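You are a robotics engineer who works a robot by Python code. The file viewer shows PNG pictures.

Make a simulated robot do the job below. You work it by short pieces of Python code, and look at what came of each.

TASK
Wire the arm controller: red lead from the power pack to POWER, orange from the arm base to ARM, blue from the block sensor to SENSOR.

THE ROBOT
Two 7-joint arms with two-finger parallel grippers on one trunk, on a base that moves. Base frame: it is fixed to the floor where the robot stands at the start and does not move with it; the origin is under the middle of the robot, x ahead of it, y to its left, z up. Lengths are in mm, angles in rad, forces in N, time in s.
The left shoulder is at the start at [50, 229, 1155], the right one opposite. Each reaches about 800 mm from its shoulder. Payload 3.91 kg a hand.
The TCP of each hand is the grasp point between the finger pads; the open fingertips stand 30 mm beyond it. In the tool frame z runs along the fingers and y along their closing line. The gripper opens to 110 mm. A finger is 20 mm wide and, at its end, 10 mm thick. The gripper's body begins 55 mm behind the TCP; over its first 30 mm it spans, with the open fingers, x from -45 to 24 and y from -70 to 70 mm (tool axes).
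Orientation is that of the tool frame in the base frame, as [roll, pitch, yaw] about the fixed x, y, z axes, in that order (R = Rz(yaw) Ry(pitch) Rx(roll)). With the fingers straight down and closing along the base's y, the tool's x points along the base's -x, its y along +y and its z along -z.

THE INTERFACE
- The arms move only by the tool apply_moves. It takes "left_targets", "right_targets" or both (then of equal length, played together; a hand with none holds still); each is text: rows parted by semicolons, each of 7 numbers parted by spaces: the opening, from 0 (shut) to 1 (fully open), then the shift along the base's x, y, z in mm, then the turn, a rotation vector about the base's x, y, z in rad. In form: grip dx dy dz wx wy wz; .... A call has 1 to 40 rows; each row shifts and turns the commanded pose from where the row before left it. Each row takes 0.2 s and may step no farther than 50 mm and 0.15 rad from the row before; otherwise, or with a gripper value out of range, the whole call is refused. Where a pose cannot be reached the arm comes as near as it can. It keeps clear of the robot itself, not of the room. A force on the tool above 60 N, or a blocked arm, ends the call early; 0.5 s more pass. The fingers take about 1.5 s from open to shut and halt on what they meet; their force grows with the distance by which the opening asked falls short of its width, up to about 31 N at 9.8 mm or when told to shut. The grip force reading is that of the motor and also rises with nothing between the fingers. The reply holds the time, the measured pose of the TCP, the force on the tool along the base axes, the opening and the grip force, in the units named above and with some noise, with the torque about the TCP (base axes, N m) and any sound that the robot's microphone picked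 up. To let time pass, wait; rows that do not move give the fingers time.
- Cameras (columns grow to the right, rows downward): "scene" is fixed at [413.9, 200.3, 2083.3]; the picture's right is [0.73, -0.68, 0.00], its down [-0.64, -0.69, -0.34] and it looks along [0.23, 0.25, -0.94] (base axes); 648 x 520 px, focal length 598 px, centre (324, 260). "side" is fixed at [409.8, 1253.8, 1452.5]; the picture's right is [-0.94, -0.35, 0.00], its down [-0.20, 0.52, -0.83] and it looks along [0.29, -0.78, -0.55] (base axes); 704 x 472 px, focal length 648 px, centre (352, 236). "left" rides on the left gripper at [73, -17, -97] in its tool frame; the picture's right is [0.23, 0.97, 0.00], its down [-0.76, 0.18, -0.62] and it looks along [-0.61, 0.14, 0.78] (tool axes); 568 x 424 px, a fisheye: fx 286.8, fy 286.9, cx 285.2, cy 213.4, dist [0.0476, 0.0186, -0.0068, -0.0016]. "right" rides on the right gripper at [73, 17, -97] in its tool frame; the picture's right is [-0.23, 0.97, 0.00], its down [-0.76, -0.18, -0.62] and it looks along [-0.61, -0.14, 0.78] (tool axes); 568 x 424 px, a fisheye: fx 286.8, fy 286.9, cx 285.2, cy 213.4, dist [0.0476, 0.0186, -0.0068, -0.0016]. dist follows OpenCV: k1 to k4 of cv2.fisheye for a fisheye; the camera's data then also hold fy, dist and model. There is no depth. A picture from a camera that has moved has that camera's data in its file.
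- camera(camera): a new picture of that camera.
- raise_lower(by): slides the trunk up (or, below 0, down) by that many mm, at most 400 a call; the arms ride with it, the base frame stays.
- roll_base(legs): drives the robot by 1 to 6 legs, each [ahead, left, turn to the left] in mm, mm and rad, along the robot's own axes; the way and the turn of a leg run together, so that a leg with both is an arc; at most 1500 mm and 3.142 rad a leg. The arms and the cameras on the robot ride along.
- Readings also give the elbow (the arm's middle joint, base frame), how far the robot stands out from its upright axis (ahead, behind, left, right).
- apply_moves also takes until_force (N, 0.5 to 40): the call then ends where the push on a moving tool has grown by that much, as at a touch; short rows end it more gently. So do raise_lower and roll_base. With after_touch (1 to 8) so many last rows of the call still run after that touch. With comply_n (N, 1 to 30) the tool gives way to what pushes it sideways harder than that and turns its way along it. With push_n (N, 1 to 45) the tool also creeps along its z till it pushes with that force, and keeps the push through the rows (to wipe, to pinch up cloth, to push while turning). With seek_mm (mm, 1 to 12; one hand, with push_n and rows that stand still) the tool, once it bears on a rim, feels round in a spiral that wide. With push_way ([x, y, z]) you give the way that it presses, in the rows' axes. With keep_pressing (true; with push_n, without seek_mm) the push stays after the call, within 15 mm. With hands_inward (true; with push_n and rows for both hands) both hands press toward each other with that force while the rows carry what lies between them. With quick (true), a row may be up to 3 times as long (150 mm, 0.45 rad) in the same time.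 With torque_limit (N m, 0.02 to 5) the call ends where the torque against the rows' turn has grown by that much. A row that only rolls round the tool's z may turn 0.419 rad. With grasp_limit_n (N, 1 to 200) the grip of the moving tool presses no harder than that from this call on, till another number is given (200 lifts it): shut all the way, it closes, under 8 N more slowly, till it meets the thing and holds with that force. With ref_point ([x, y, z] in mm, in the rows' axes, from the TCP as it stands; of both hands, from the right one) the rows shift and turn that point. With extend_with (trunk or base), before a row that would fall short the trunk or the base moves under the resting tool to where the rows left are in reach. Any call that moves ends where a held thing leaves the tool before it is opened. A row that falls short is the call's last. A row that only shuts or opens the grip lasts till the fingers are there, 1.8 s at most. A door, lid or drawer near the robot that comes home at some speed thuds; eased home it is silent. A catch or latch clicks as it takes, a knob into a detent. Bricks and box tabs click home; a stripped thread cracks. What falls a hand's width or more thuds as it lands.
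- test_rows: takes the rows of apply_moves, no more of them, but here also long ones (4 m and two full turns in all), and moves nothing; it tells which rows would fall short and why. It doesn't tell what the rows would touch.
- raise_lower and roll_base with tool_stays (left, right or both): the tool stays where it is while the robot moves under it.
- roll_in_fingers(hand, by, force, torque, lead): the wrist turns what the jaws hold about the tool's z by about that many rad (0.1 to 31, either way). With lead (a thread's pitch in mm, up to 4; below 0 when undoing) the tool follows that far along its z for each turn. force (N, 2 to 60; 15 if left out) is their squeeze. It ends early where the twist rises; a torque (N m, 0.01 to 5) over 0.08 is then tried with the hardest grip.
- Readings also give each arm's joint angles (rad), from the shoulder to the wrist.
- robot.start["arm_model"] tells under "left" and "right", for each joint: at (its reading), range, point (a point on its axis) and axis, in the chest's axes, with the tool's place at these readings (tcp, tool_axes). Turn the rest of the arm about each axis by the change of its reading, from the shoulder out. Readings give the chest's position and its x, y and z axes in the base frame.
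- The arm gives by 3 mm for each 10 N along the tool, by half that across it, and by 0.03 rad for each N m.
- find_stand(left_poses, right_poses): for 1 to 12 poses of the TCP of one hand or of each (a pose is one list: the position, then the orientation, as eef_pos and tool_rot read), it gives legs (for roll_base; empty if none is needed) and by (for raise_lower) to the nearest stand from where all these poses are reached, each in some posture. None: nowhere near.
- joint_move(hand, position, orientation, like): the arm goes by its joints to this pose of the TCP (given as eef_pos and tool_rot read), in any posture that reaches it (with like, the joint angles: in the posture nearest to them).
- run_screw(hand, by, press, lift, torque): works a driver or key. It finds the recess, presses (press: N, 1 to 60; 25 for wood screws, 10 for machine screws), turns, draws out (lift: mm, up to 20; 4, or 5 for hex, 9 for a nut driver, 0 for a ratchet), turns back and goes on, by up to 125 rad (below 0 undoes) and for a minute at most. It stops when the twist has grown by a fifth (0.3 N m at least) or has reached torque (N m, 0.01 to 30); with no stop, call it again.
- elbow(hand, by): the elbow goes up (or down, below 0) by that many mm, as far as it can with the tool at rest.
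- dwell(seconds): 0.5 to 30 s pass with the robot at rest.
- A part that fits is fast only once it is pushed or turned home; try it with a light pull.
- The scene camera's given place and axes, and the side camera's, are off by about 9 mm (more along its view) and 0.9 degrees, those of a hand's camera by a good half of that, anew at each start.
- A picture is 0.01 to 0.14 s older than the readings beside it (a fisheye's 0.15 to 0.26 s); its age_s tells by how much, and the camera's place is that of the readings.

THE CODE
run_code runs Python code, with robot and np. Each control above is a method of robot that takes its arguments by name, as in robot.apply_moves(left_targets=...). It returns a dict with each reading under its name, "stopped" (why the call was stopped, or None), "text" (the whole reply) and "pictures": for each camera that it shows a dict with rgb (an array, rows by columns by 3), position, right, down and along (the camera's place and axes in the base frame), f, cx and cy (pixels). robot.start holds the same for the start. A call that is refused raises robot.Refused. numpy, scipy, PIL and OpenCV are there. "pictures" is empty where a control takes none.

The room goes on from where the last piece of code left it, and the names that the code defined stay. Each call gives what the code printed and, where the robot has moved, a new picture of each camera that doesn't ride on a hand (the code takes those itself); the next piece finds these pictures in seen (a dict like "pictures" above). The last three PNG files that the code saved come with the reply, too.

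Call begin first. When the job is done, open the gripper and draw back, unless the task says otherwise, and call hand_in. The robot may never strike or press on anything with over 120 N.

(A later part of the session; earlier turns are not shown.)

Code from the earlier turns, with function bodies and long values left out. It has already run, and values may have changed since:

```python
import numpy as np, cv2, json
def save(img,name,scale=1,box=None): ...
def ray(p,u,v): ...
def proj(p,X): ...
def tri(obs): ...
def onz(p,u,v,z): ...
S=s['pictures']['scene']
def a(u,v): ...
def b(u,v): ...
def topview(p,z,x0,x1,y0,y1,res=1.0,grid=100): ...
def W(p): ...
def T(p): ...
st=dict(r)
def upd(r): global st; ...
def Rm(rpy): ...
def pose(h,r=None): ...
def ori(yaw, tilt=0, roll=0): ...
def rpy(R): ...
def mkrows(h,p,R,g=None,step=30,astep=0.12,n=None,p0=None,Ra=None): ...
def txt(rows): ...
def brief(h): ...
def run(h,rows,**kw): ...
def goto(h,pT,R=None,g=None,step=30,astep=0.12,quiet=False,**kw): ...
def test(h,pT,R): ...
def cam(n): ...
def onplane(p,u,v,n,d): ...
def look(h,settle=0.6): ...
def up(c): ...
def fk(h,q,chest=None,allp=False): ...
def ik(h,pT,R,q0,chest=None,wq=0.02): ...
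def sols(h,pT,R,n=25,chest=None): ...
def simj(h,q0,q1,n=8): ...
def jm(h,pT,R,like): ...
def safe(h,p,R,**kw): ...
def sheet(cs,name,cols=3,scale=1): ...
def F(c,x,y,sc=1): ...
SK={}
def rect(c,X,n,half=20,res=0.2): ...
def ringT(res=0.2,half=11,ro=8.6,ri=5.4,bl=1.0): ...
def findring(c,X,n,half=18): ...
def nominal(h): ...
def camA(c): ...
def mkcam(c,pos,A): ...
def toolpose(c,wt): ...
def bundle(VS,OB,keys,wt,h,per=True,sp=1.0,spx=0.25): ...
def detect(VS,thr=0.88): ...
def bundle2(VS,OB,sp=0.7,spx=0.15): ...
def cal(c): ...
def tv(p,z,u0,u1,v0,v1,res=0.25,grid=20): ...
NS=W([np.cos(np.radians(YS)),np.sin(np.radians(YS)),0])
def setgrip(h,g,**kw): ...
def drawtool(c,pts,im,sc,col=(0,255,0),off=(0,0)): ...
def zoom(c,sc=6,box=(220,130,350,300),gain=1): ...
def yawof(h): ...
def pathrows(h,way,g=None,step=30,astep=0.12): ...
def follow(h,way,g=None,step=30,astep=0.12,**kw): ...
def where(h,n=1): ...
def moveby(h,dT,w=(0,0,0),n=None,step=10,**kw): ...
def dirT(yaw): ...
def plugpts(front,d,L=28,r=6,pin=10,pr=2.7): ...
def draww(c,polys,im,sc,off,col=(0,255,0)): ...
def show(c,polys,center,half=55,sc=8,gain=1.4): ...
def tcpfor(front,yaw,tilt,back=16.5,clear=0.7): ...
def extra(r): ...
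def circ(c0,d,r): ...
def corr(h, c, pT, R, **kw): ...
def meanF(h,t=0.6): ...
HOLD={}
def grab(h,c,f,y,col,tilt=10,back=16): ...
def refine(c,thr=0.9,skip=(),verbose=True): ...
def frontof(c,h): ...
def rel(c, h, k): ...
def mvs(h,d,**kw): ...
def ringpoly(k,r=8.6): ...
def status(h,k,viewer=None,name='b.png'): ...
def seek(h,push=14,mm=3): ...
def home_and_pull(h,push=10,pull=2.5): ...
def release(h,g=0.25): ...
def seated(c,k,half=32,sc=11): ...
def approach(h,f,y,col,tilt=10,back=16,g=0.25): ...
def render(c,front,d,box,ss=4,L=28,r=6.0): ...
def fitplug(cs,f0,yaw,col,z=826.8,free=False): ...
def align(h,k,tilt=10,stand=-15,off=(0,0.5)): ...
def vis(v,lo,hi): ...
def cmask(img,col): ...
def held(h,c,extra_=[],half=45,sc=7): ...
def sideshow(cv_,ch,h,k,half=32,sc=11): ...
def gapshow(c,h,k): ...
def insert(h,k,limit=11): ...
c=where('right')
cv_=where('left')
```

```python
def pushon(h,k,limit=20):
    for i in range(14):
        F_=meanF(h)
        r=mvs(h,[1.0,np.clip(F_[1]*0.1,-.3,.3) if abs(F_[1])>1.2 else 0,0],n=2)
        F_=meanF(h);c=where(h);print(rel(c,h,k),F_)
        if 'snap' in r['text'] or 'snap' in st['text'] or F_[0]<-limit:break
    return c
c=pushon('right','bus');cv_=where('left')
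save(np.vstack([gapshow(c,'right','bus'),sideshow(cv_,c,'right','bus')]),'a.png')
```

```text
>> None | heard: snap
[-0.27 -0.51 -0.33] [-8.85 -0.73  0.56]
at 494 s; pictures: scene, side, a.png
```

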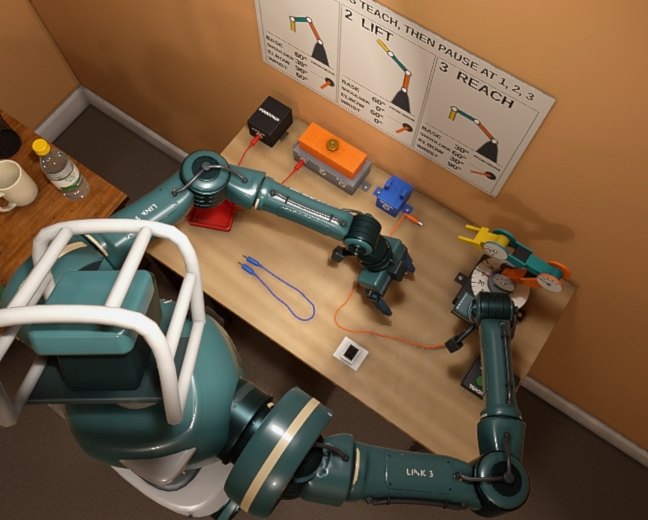

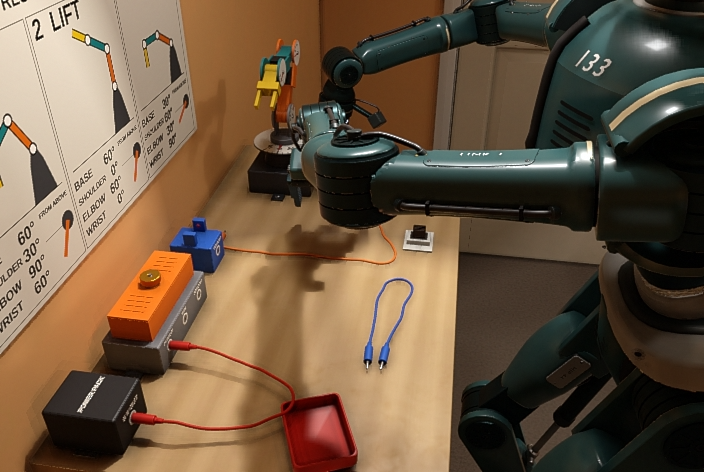

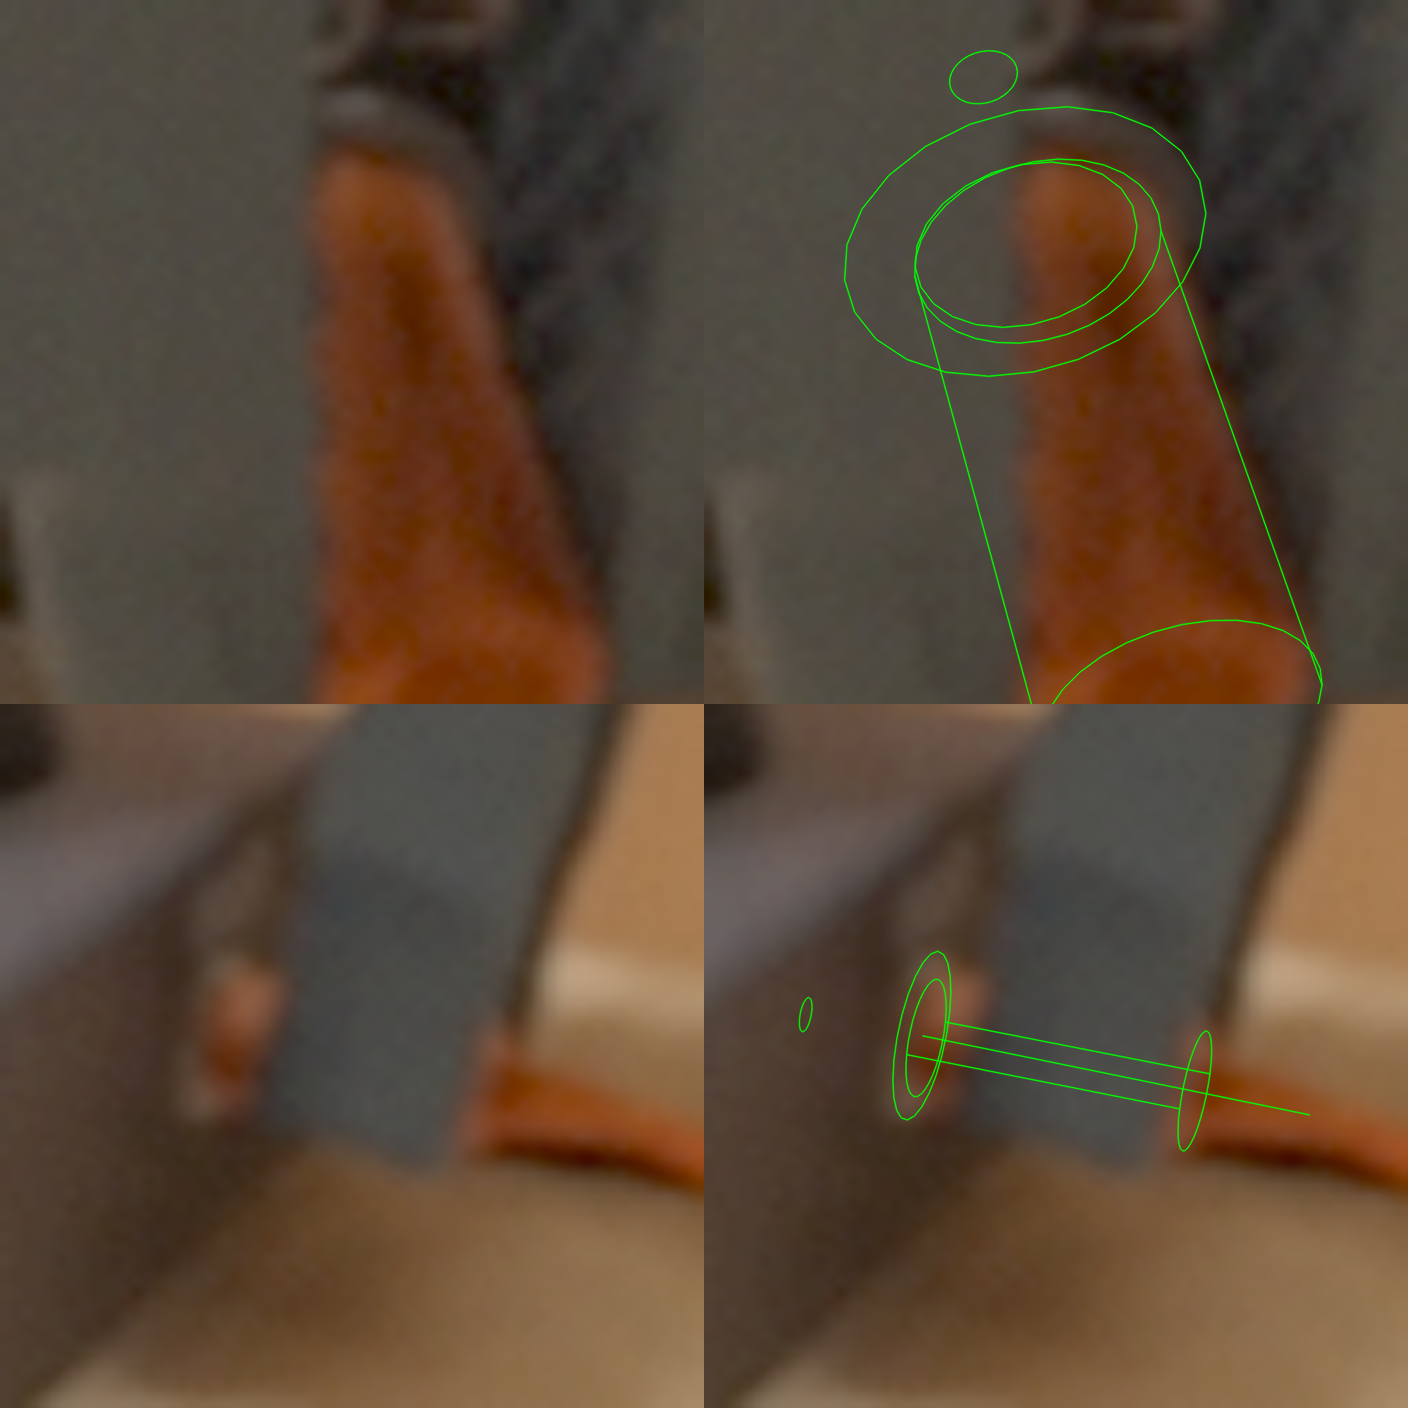

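```python
def home_and_pull(h,push=10,pull=2.0):
    p0=T(pose(h)[0]);F_=meanF(h)
    for i in range(8):
        mvs(h,[0.8,0,0],n=2);F_=meanF(h)
        if F_[0]<-push:break
    print('push',F_,T(pose(h)[0])-p0)
    for i in range(14):
        mvs(h,[-0.6 if F_[0]>-4 else -1.2,0,0],n=2);F_=meanF(h)
        if F_[0]>pull:break
    print('pull',F_,T(pose(h)[0])-p0)
    for i in range(4):
        mvs(h,[F_[0]*0.3+0.4,0,0],n=2);F_=meanF(h)
        if F_[0]<0.3:break
    print('rest',F_,T(pose(h)[0])-p0)
home_and_pull('right',push=13)
release('right')
cv_=where('left');cr=where('right');save(np.vstack([seated(cv_,'bus'),seated(cr,'bus')]),'a.png')
```

```text
push [-13.53  -1.02   2.02] [ 1.97 -0.84  1.2 ]
pull [ 2.64 -0.27 -1.66] [ 1.55 -0.85  0.7 ]
rest [ 0.04 -0.04 -2.41] [ 1.63 -0.97  0.9 ]
[-2.66 -0.42 -0.04]
right T [854.48  13.54 929.  ] yaw -0.5 tilt 9.9 roll -0.1 F [-0.5 -0.4  0.4] w 27.4 0.0 q [ 1.23  1.24 -1.37  1.81  1.34 -1.33  0.6 ] elb [ 559.93 -131.56 1145.7 ]
at 515 s; pictures: scene, side, a.png
```

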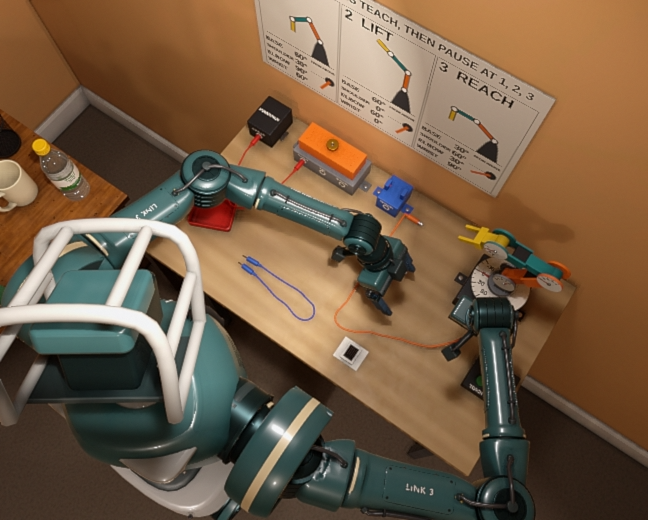

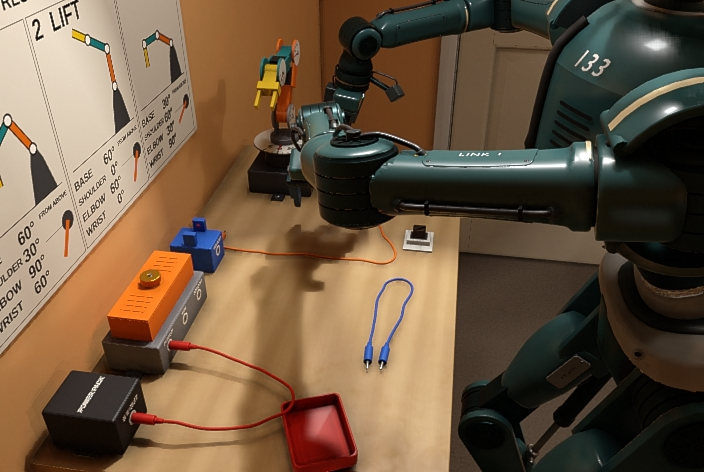

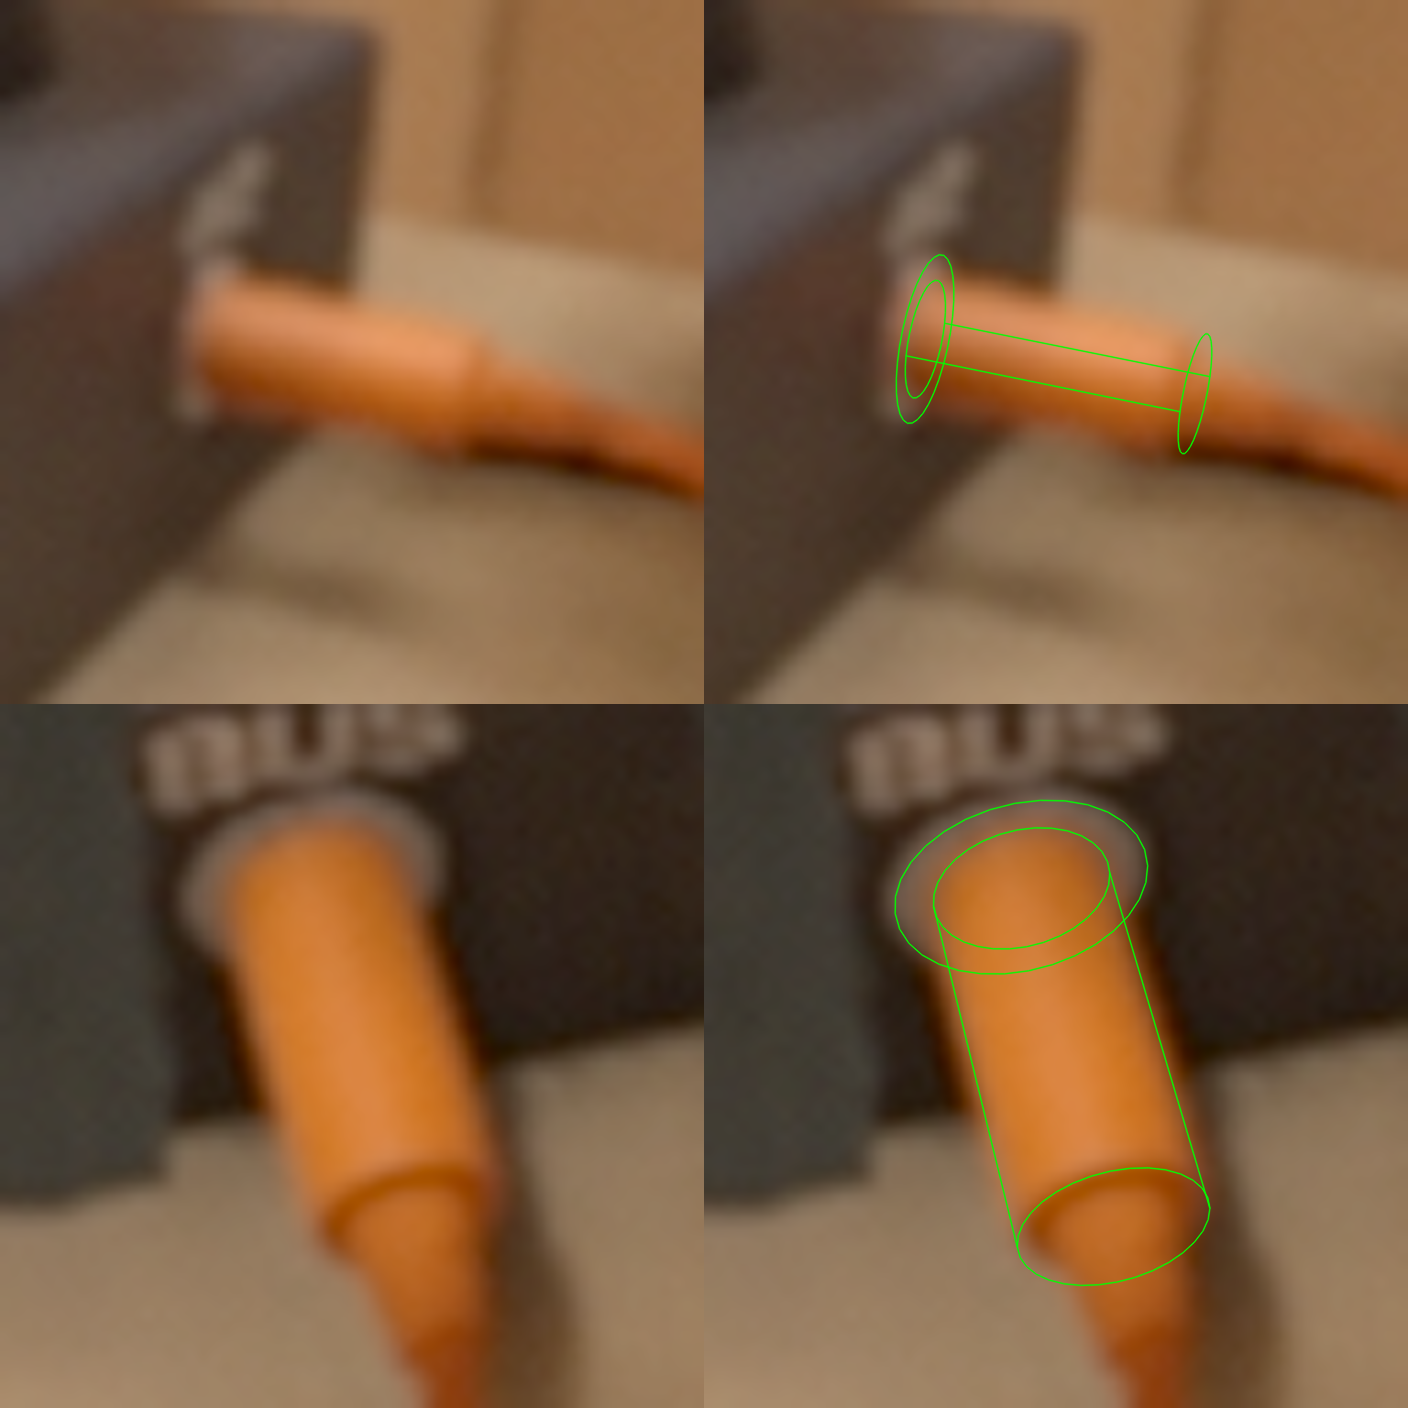

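```python
follow('left',[([830,300,980],ori(-70,20)),([820,600,1010],ori(0,10))],g=0.25,step=25,until_force=6)
follow('right',[([820,60,960],ori(0,10)),([830,260,960],ori(0,10)),([920,275,930],ori(0,5))],g=0.6,step=20,until_force=6)
c=refine(where('right'));save(up(c),'a.png',2);save(tv(c,824,860,1080,170,370,0.22,20),'b.png')
```

```text
left T [ 820.24  600.7  1008.5 ] yaw -0.3 tilt 10.0 roll -0.2 F [-0.33  0.38  0.3 ] w 27.9 0.1 q [ 1.93  0.94 -1.93  2.08  1.57 -1.33  1.11] elb [ 630.01  852.08 1241.4 ]
right T [920.61 273.73 930.3 ] yaw 0.1 tilt 5.2 roll -0.0 F [-0.55 -0.19  0.5 ] w 65.5 0.1 q [ 1.35  0.47 -1.45  1.48  1.3  -1.53  1.  ] elb [ 724.96   33.48 1120.  ]
rings [('ARM', 0.95), ('SENSOR', 0.96), ('sen', 0.97)] shift [ 0.33  0.4  -0.64] [-0.42 -0.08  0.26] res [-0.03  0.04 -0.06 -0.15  0.08  0.11]
at 549 s; pictures: scene, side, a.png, b.png
```

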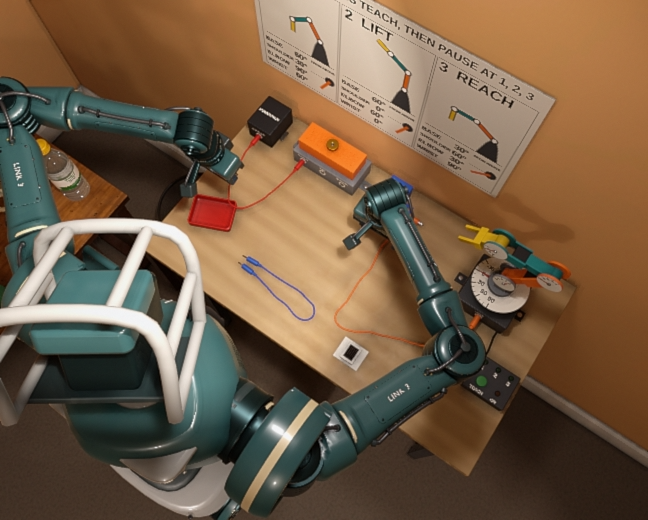

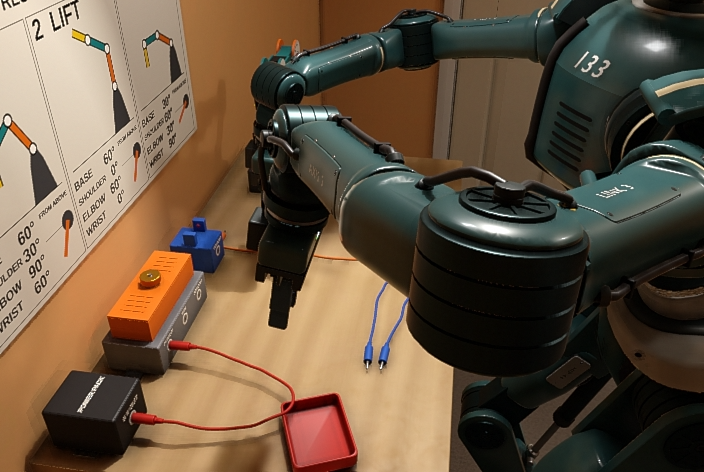

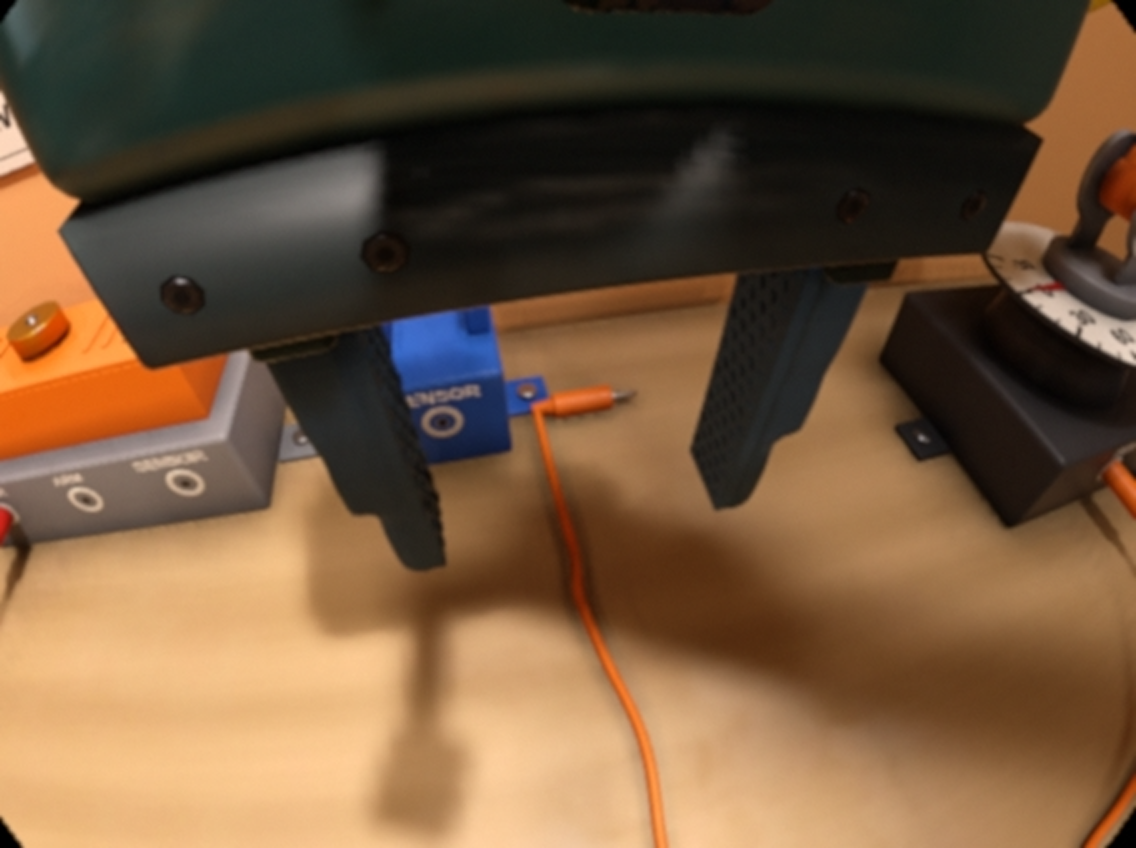

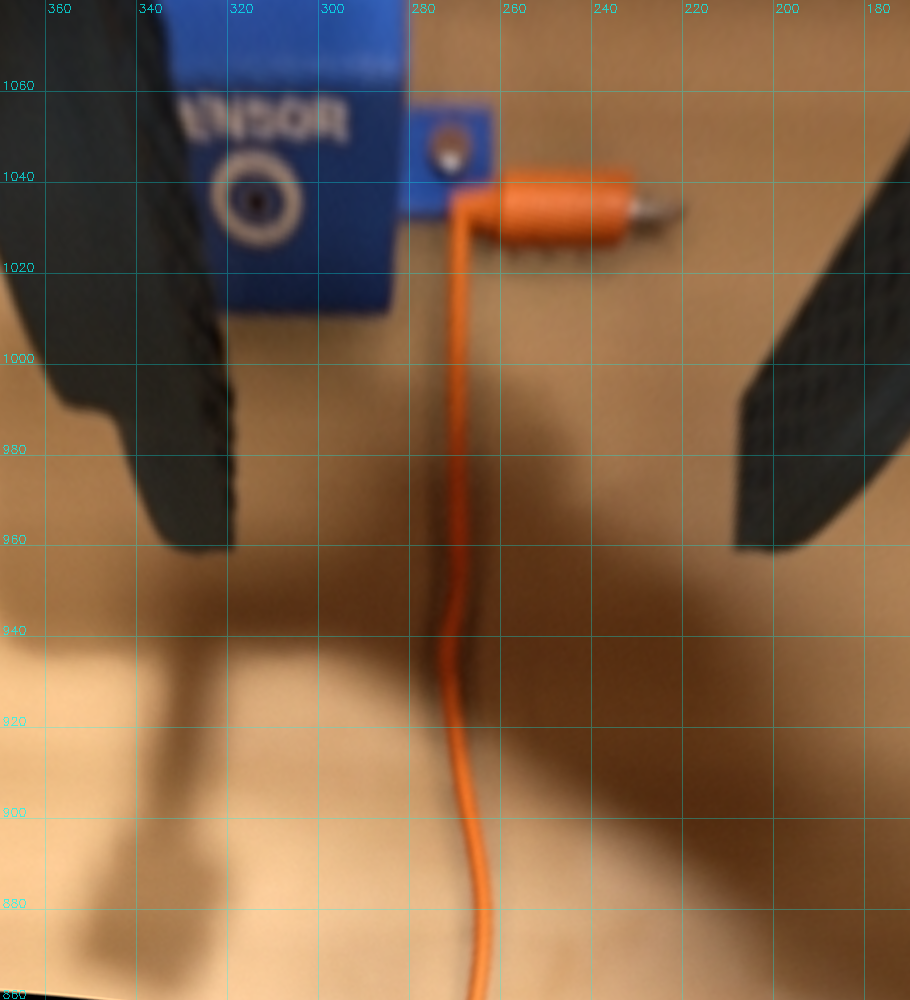

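```python
setgrip('right',0.16)
c=refine(where('right'));corr('right',c,[966,269.5,880],ori(0,8),until_force=4)
c=refine(where('right'));corr('right',c,[966,269.5,856],ori(0,8),until_force=3)
r=moveby('right',[0,0,-8],n=10,until_force=2.0);print(meanF('right'));brief('right')
moveby('right',[0,0,0.3])
setgrip('right',0,grasp_limit_n=15);brief('right')
c=where('right')
moveby('right',[-5,0,30],step=6);moveby('right',[-15,0,45],step=6);brief('right')
c2=where('right');save(np.hstack([zoom(c,4,(180,130,400,360),1.4),zoom(c2,4,(180,130,400,360),1.4)]),'a.png')
```

```text
rings [('ARM', 0.95), ('SENSOR', 0.95)] shift [-0.07  0.25 -0.48] [-0.16  0.03 -0.03] res [-0.1   0.01  0.09 -0.03]
rings [('SENSOR', 0.96), ('sen', 0.98)] shift [-0.5   0.11 -0.16] [-0.23 -0.04  0.29] res [-0.   -0.07  0.01  0.05]
  >> stopped in row 10 (right hand): the force on the tool changed by as much as was asked; the commanded pose now lies on the row's line, as far along as the tool got | stopped in row 10 (right hand): the force on the tool changed by as much as was asked; the commanded pose now lies on the row's line, as far along as the tool got
[-0.16  0.16  0.13]
right T [966.32 267.45 851.1 ] yaw -0.1 tilt 7.8 roll 0.1 F [-0.15  0.24  0.8 ] w 17.9 0.1 q [ 1.25  0.37 -1.5   1.2   1.21 -1.33  0.86] elb [ 729.17   63.58 1085.7 ]
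right T [966.4  267.33 851.1 ] yaw -0.1 tilt 7.8 roll 0.1 F [ 0.97 -1.64 -0.2 ] w 2.9 30.6 q [ 1.25  0.37 -1.5   1.2   1.21 -1.33  0.86] elb [ 729.17   63.58 1085.7 ]
right T [946.37 267.5  926.4 ] yaw -0.1 tilt 7.8 roll 0.1 F [ 0.21 -0.45 -0.1 ] w 3.3 16.1 q [ 1.35  0.45 -1.44  1.4   1.26 -1.49  0.94] elb [ 727.9    36.63 1120.8 ]
at 565 s; pictures: scene, side, a.png
```

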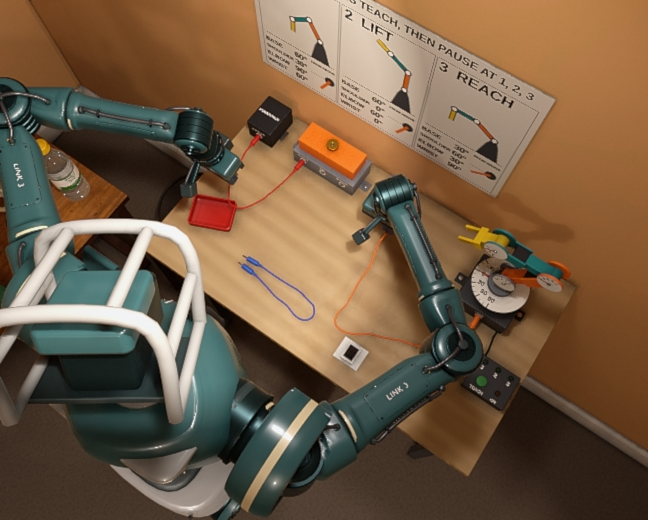

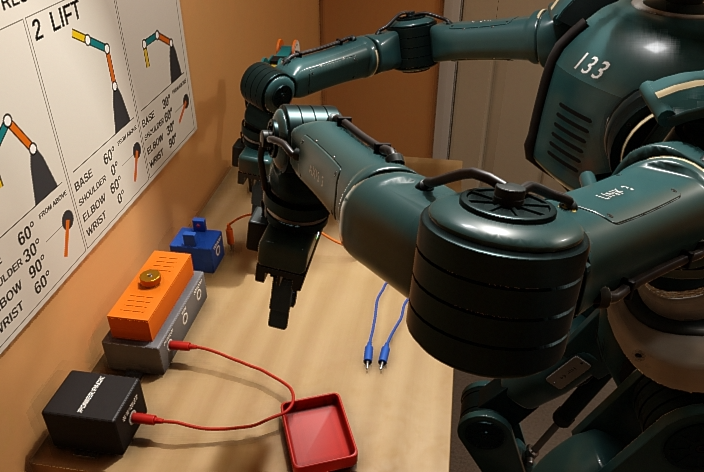

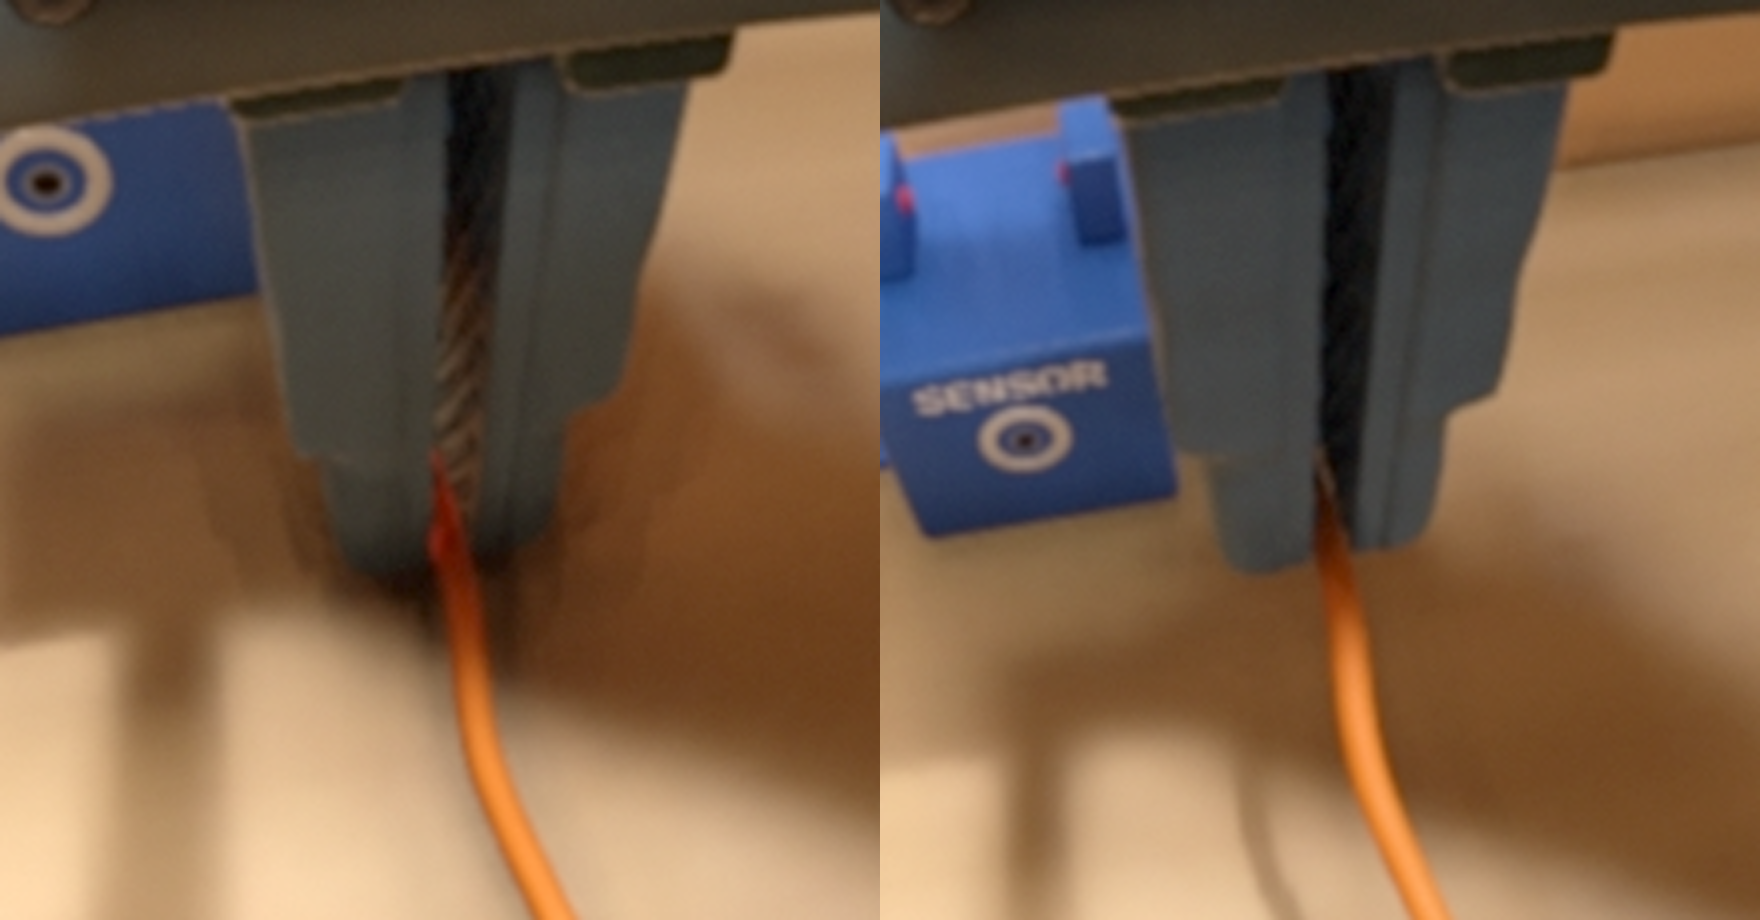

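```python
follow('right',[([940,285,932],ori(35,8)),([925,350,932],ori(45,8)),([925,420,932],ori(45,8))],step=6,astep=0.06,until_force=5)
upd(robot.dwell(seconds=2))
b1=cam('scene');save(b1,'a.png',4,(220,130,480,390))
```

```text
right T [925.89 420.98 930.1 ] yaw 44.8 tilt 7.9 roll -0.0 F [0.6  0.38 0.3 ] w 3.3 15.7 q [ 1.38  0.1  -1.47  1.2   1.32 -1.44  0.31] elb [ 748.26  147.43 1122.1 ]
at 575 s; pictures: scene, side, a.png
```

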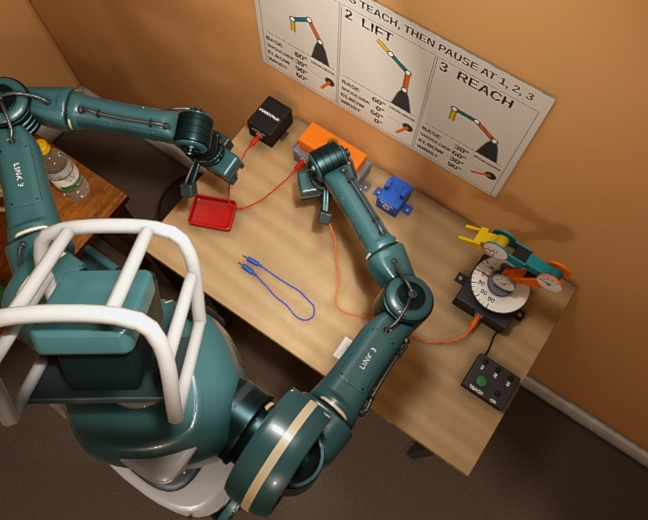

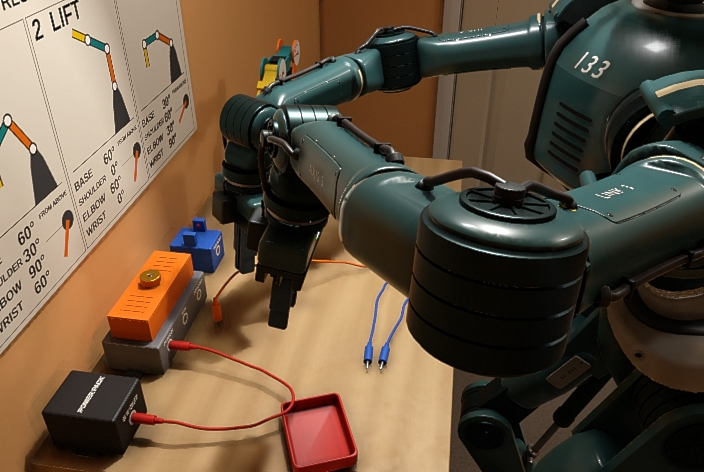

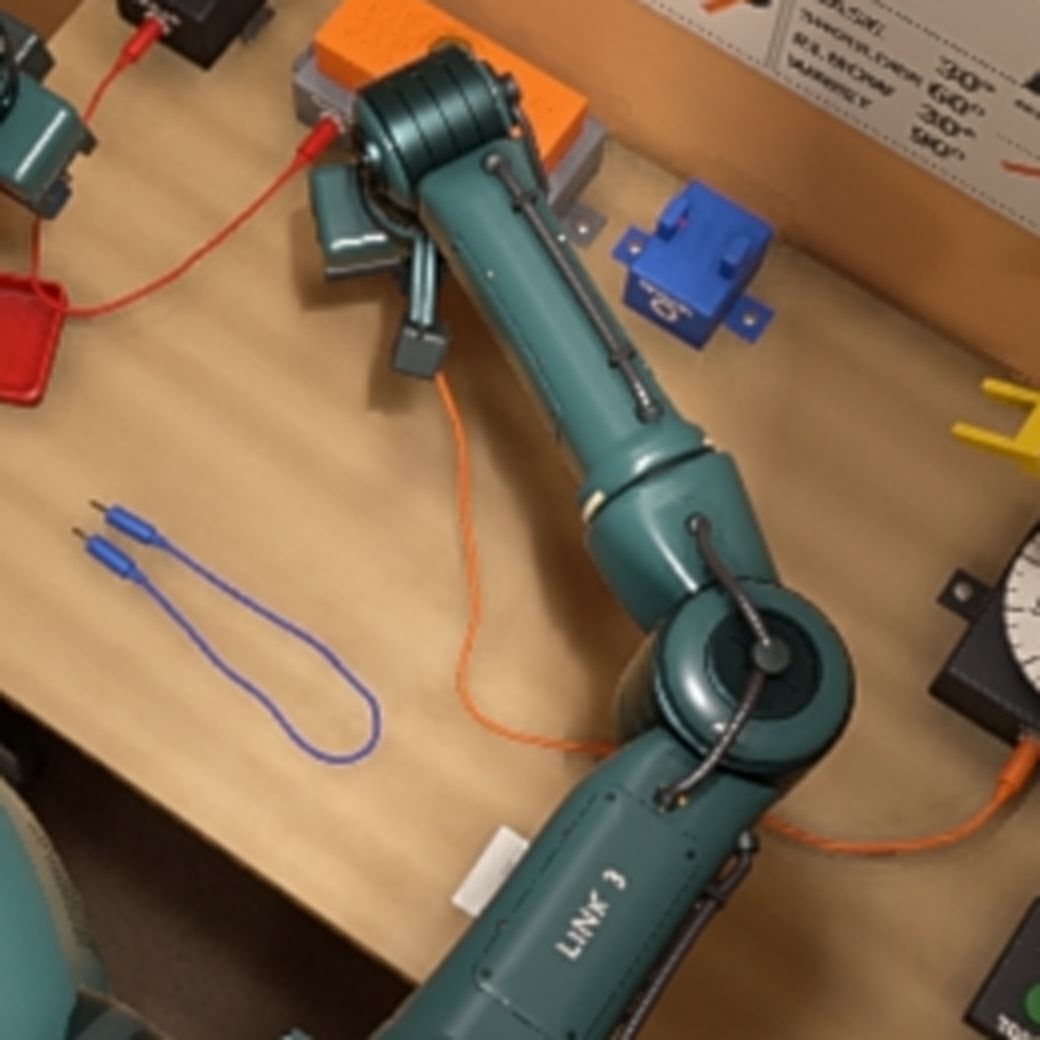

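```python
follow('right',[([918,422,918],ori(45,8)),([895,427,895],ori(45,8)),([880,430,860],ori(45,8))],step=4,until_force=4)
moveby('right',[-2,0,-5],step=2,until_force=3)
setgrip('right',0.2,grasp_limit_n=200)
moveby('right',[0,0,50],step=10);brief('right')
follow('right',[([880,425,920],ori(15,10))],g=0.7)
c=refine(where('right'));save(up(c),'a.png',2);save(tv(c,826.8,850,1000,370,520,0.2,10),'b.png')
```

```text
right T [880.71 429.7  861.9 ] yaw 44.9 tilt 8.0 roll -0.1 F [-0.28  0.57 -0.9 ] w 3.3 16.6 q [ 1.26  0.12 -1.56  1.33  1.22 -1.34  0.45] elb [ 743.43  138.87 1083.9 ]
right T [877.78 430.34 906.6 ] yaw 44.8 tilt 7.9 roll -0.1 F [ 1.1  -0.14  0.1 ] w 22.6 0.1 q [ 1.35  0.14 -1.53  1.4   1.29 -1.42  0.48] elb [ 748.67  134.76 1111.5 ]
right T [880.04 424.73 919.4 ] yaw 14.9 tilt 10.2 roll 0.1 F [-0.47  0.2   0.1 ] w 77.5 0.0 q [ 1.34  0.14 -1.5   1.44  1.19 -1.49  1.04] elb [ 746.59  133.67 1107.3 ]
rings [('ARM', 0.98), ('SENSOR', 0.97)] shift [0.02 0.77 0.18] [ 0.09 -0.01  0.12] res [0.02 0.   0.02 0.  ]
at 585 s; pictures: scene, side, a.png, b.png
```

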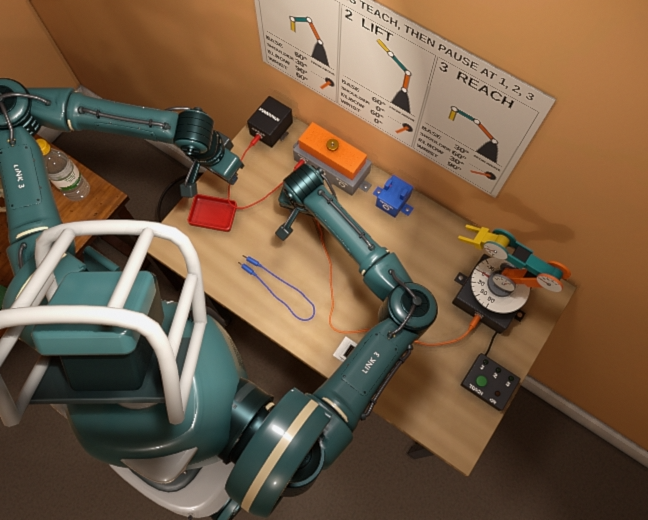

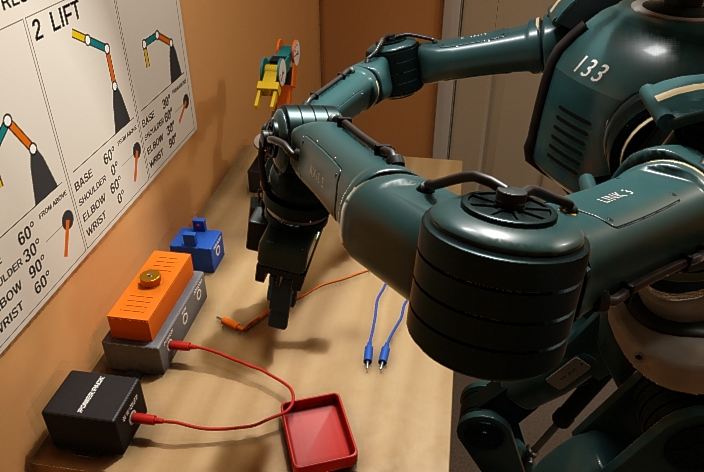

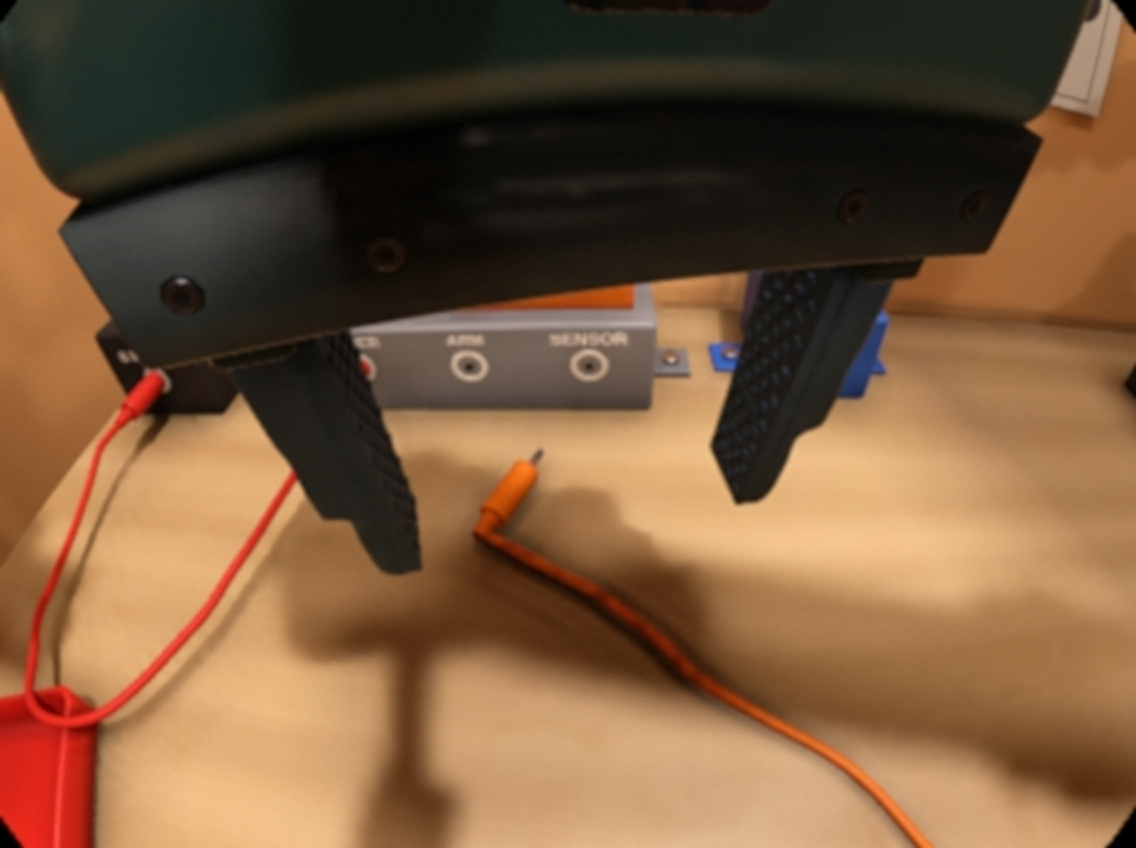

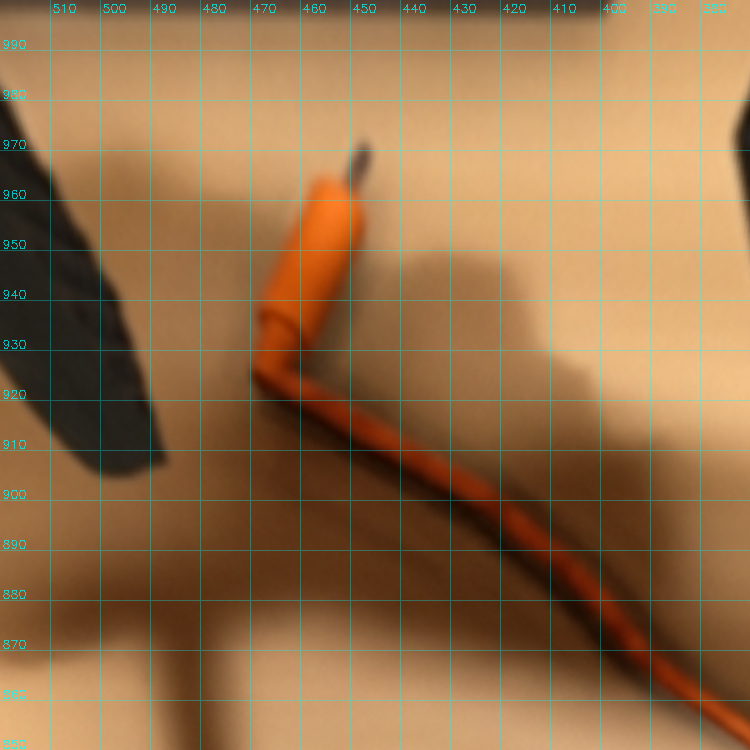

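```python
follow('right',[([850,380,980],ori(10,10)),([770,150,1060],ori(0,15))],step=25,until_force=6)
follow('left',[([880,500,960],ori(-20,10))],step=25,until_force=6)
c,f,y=approach('left',[958,452],-22,'orange',back=16.5)
sc=cam('scene');save(np.hstack([S['rgb'][310:390,310:390],sc['rgb'][310:390,310:390]]),'b.png',7)
```

```text
right T [ 769.44  150.7  1059.8 ] yaw 0.4 tilt 14.7 roll 0.1 F [-0.27 -0.76  0.2 ] w 77.5 0.0 q [ 1.46  1.12 -1.19  2.32  1.48 -1.71  1.16] elb [ 598.24 -114.02 1170.5 ]
left T [880.33 499.79 961.  ] yaw -19.7 tilt 9.7 roll 0.1 F [ 0.15 -0.24  0.1 ] w 27.9 0.0 q [ 1.75  0.57 -1.9   1.76  1.54 -1.2   0.84] elb [ 710.92  765.46 1222.4 ]
left T [937.77 459.54 884.2 ] yaw -22.2 tilt 9.9 roll -0.0 F [-0.02 -0.1  -0.4 ] w 27.9 0.1 q [ 1.55  0.35 -1.91  1.37  1.51 -1.08  0.68] elb [ 746.01  701.52 1172.8 ]
fit [958.16 452.57 826.8 ] yaw -23.6 cost 30.6
fit [958.93 452.45 826.8 ] yaw -23.7 cost 57.7
[939.63 460.93 852.78] [939.72 461.37 866.7 ]
at 612 s; pictures: scene, side, a.png, b.png
```

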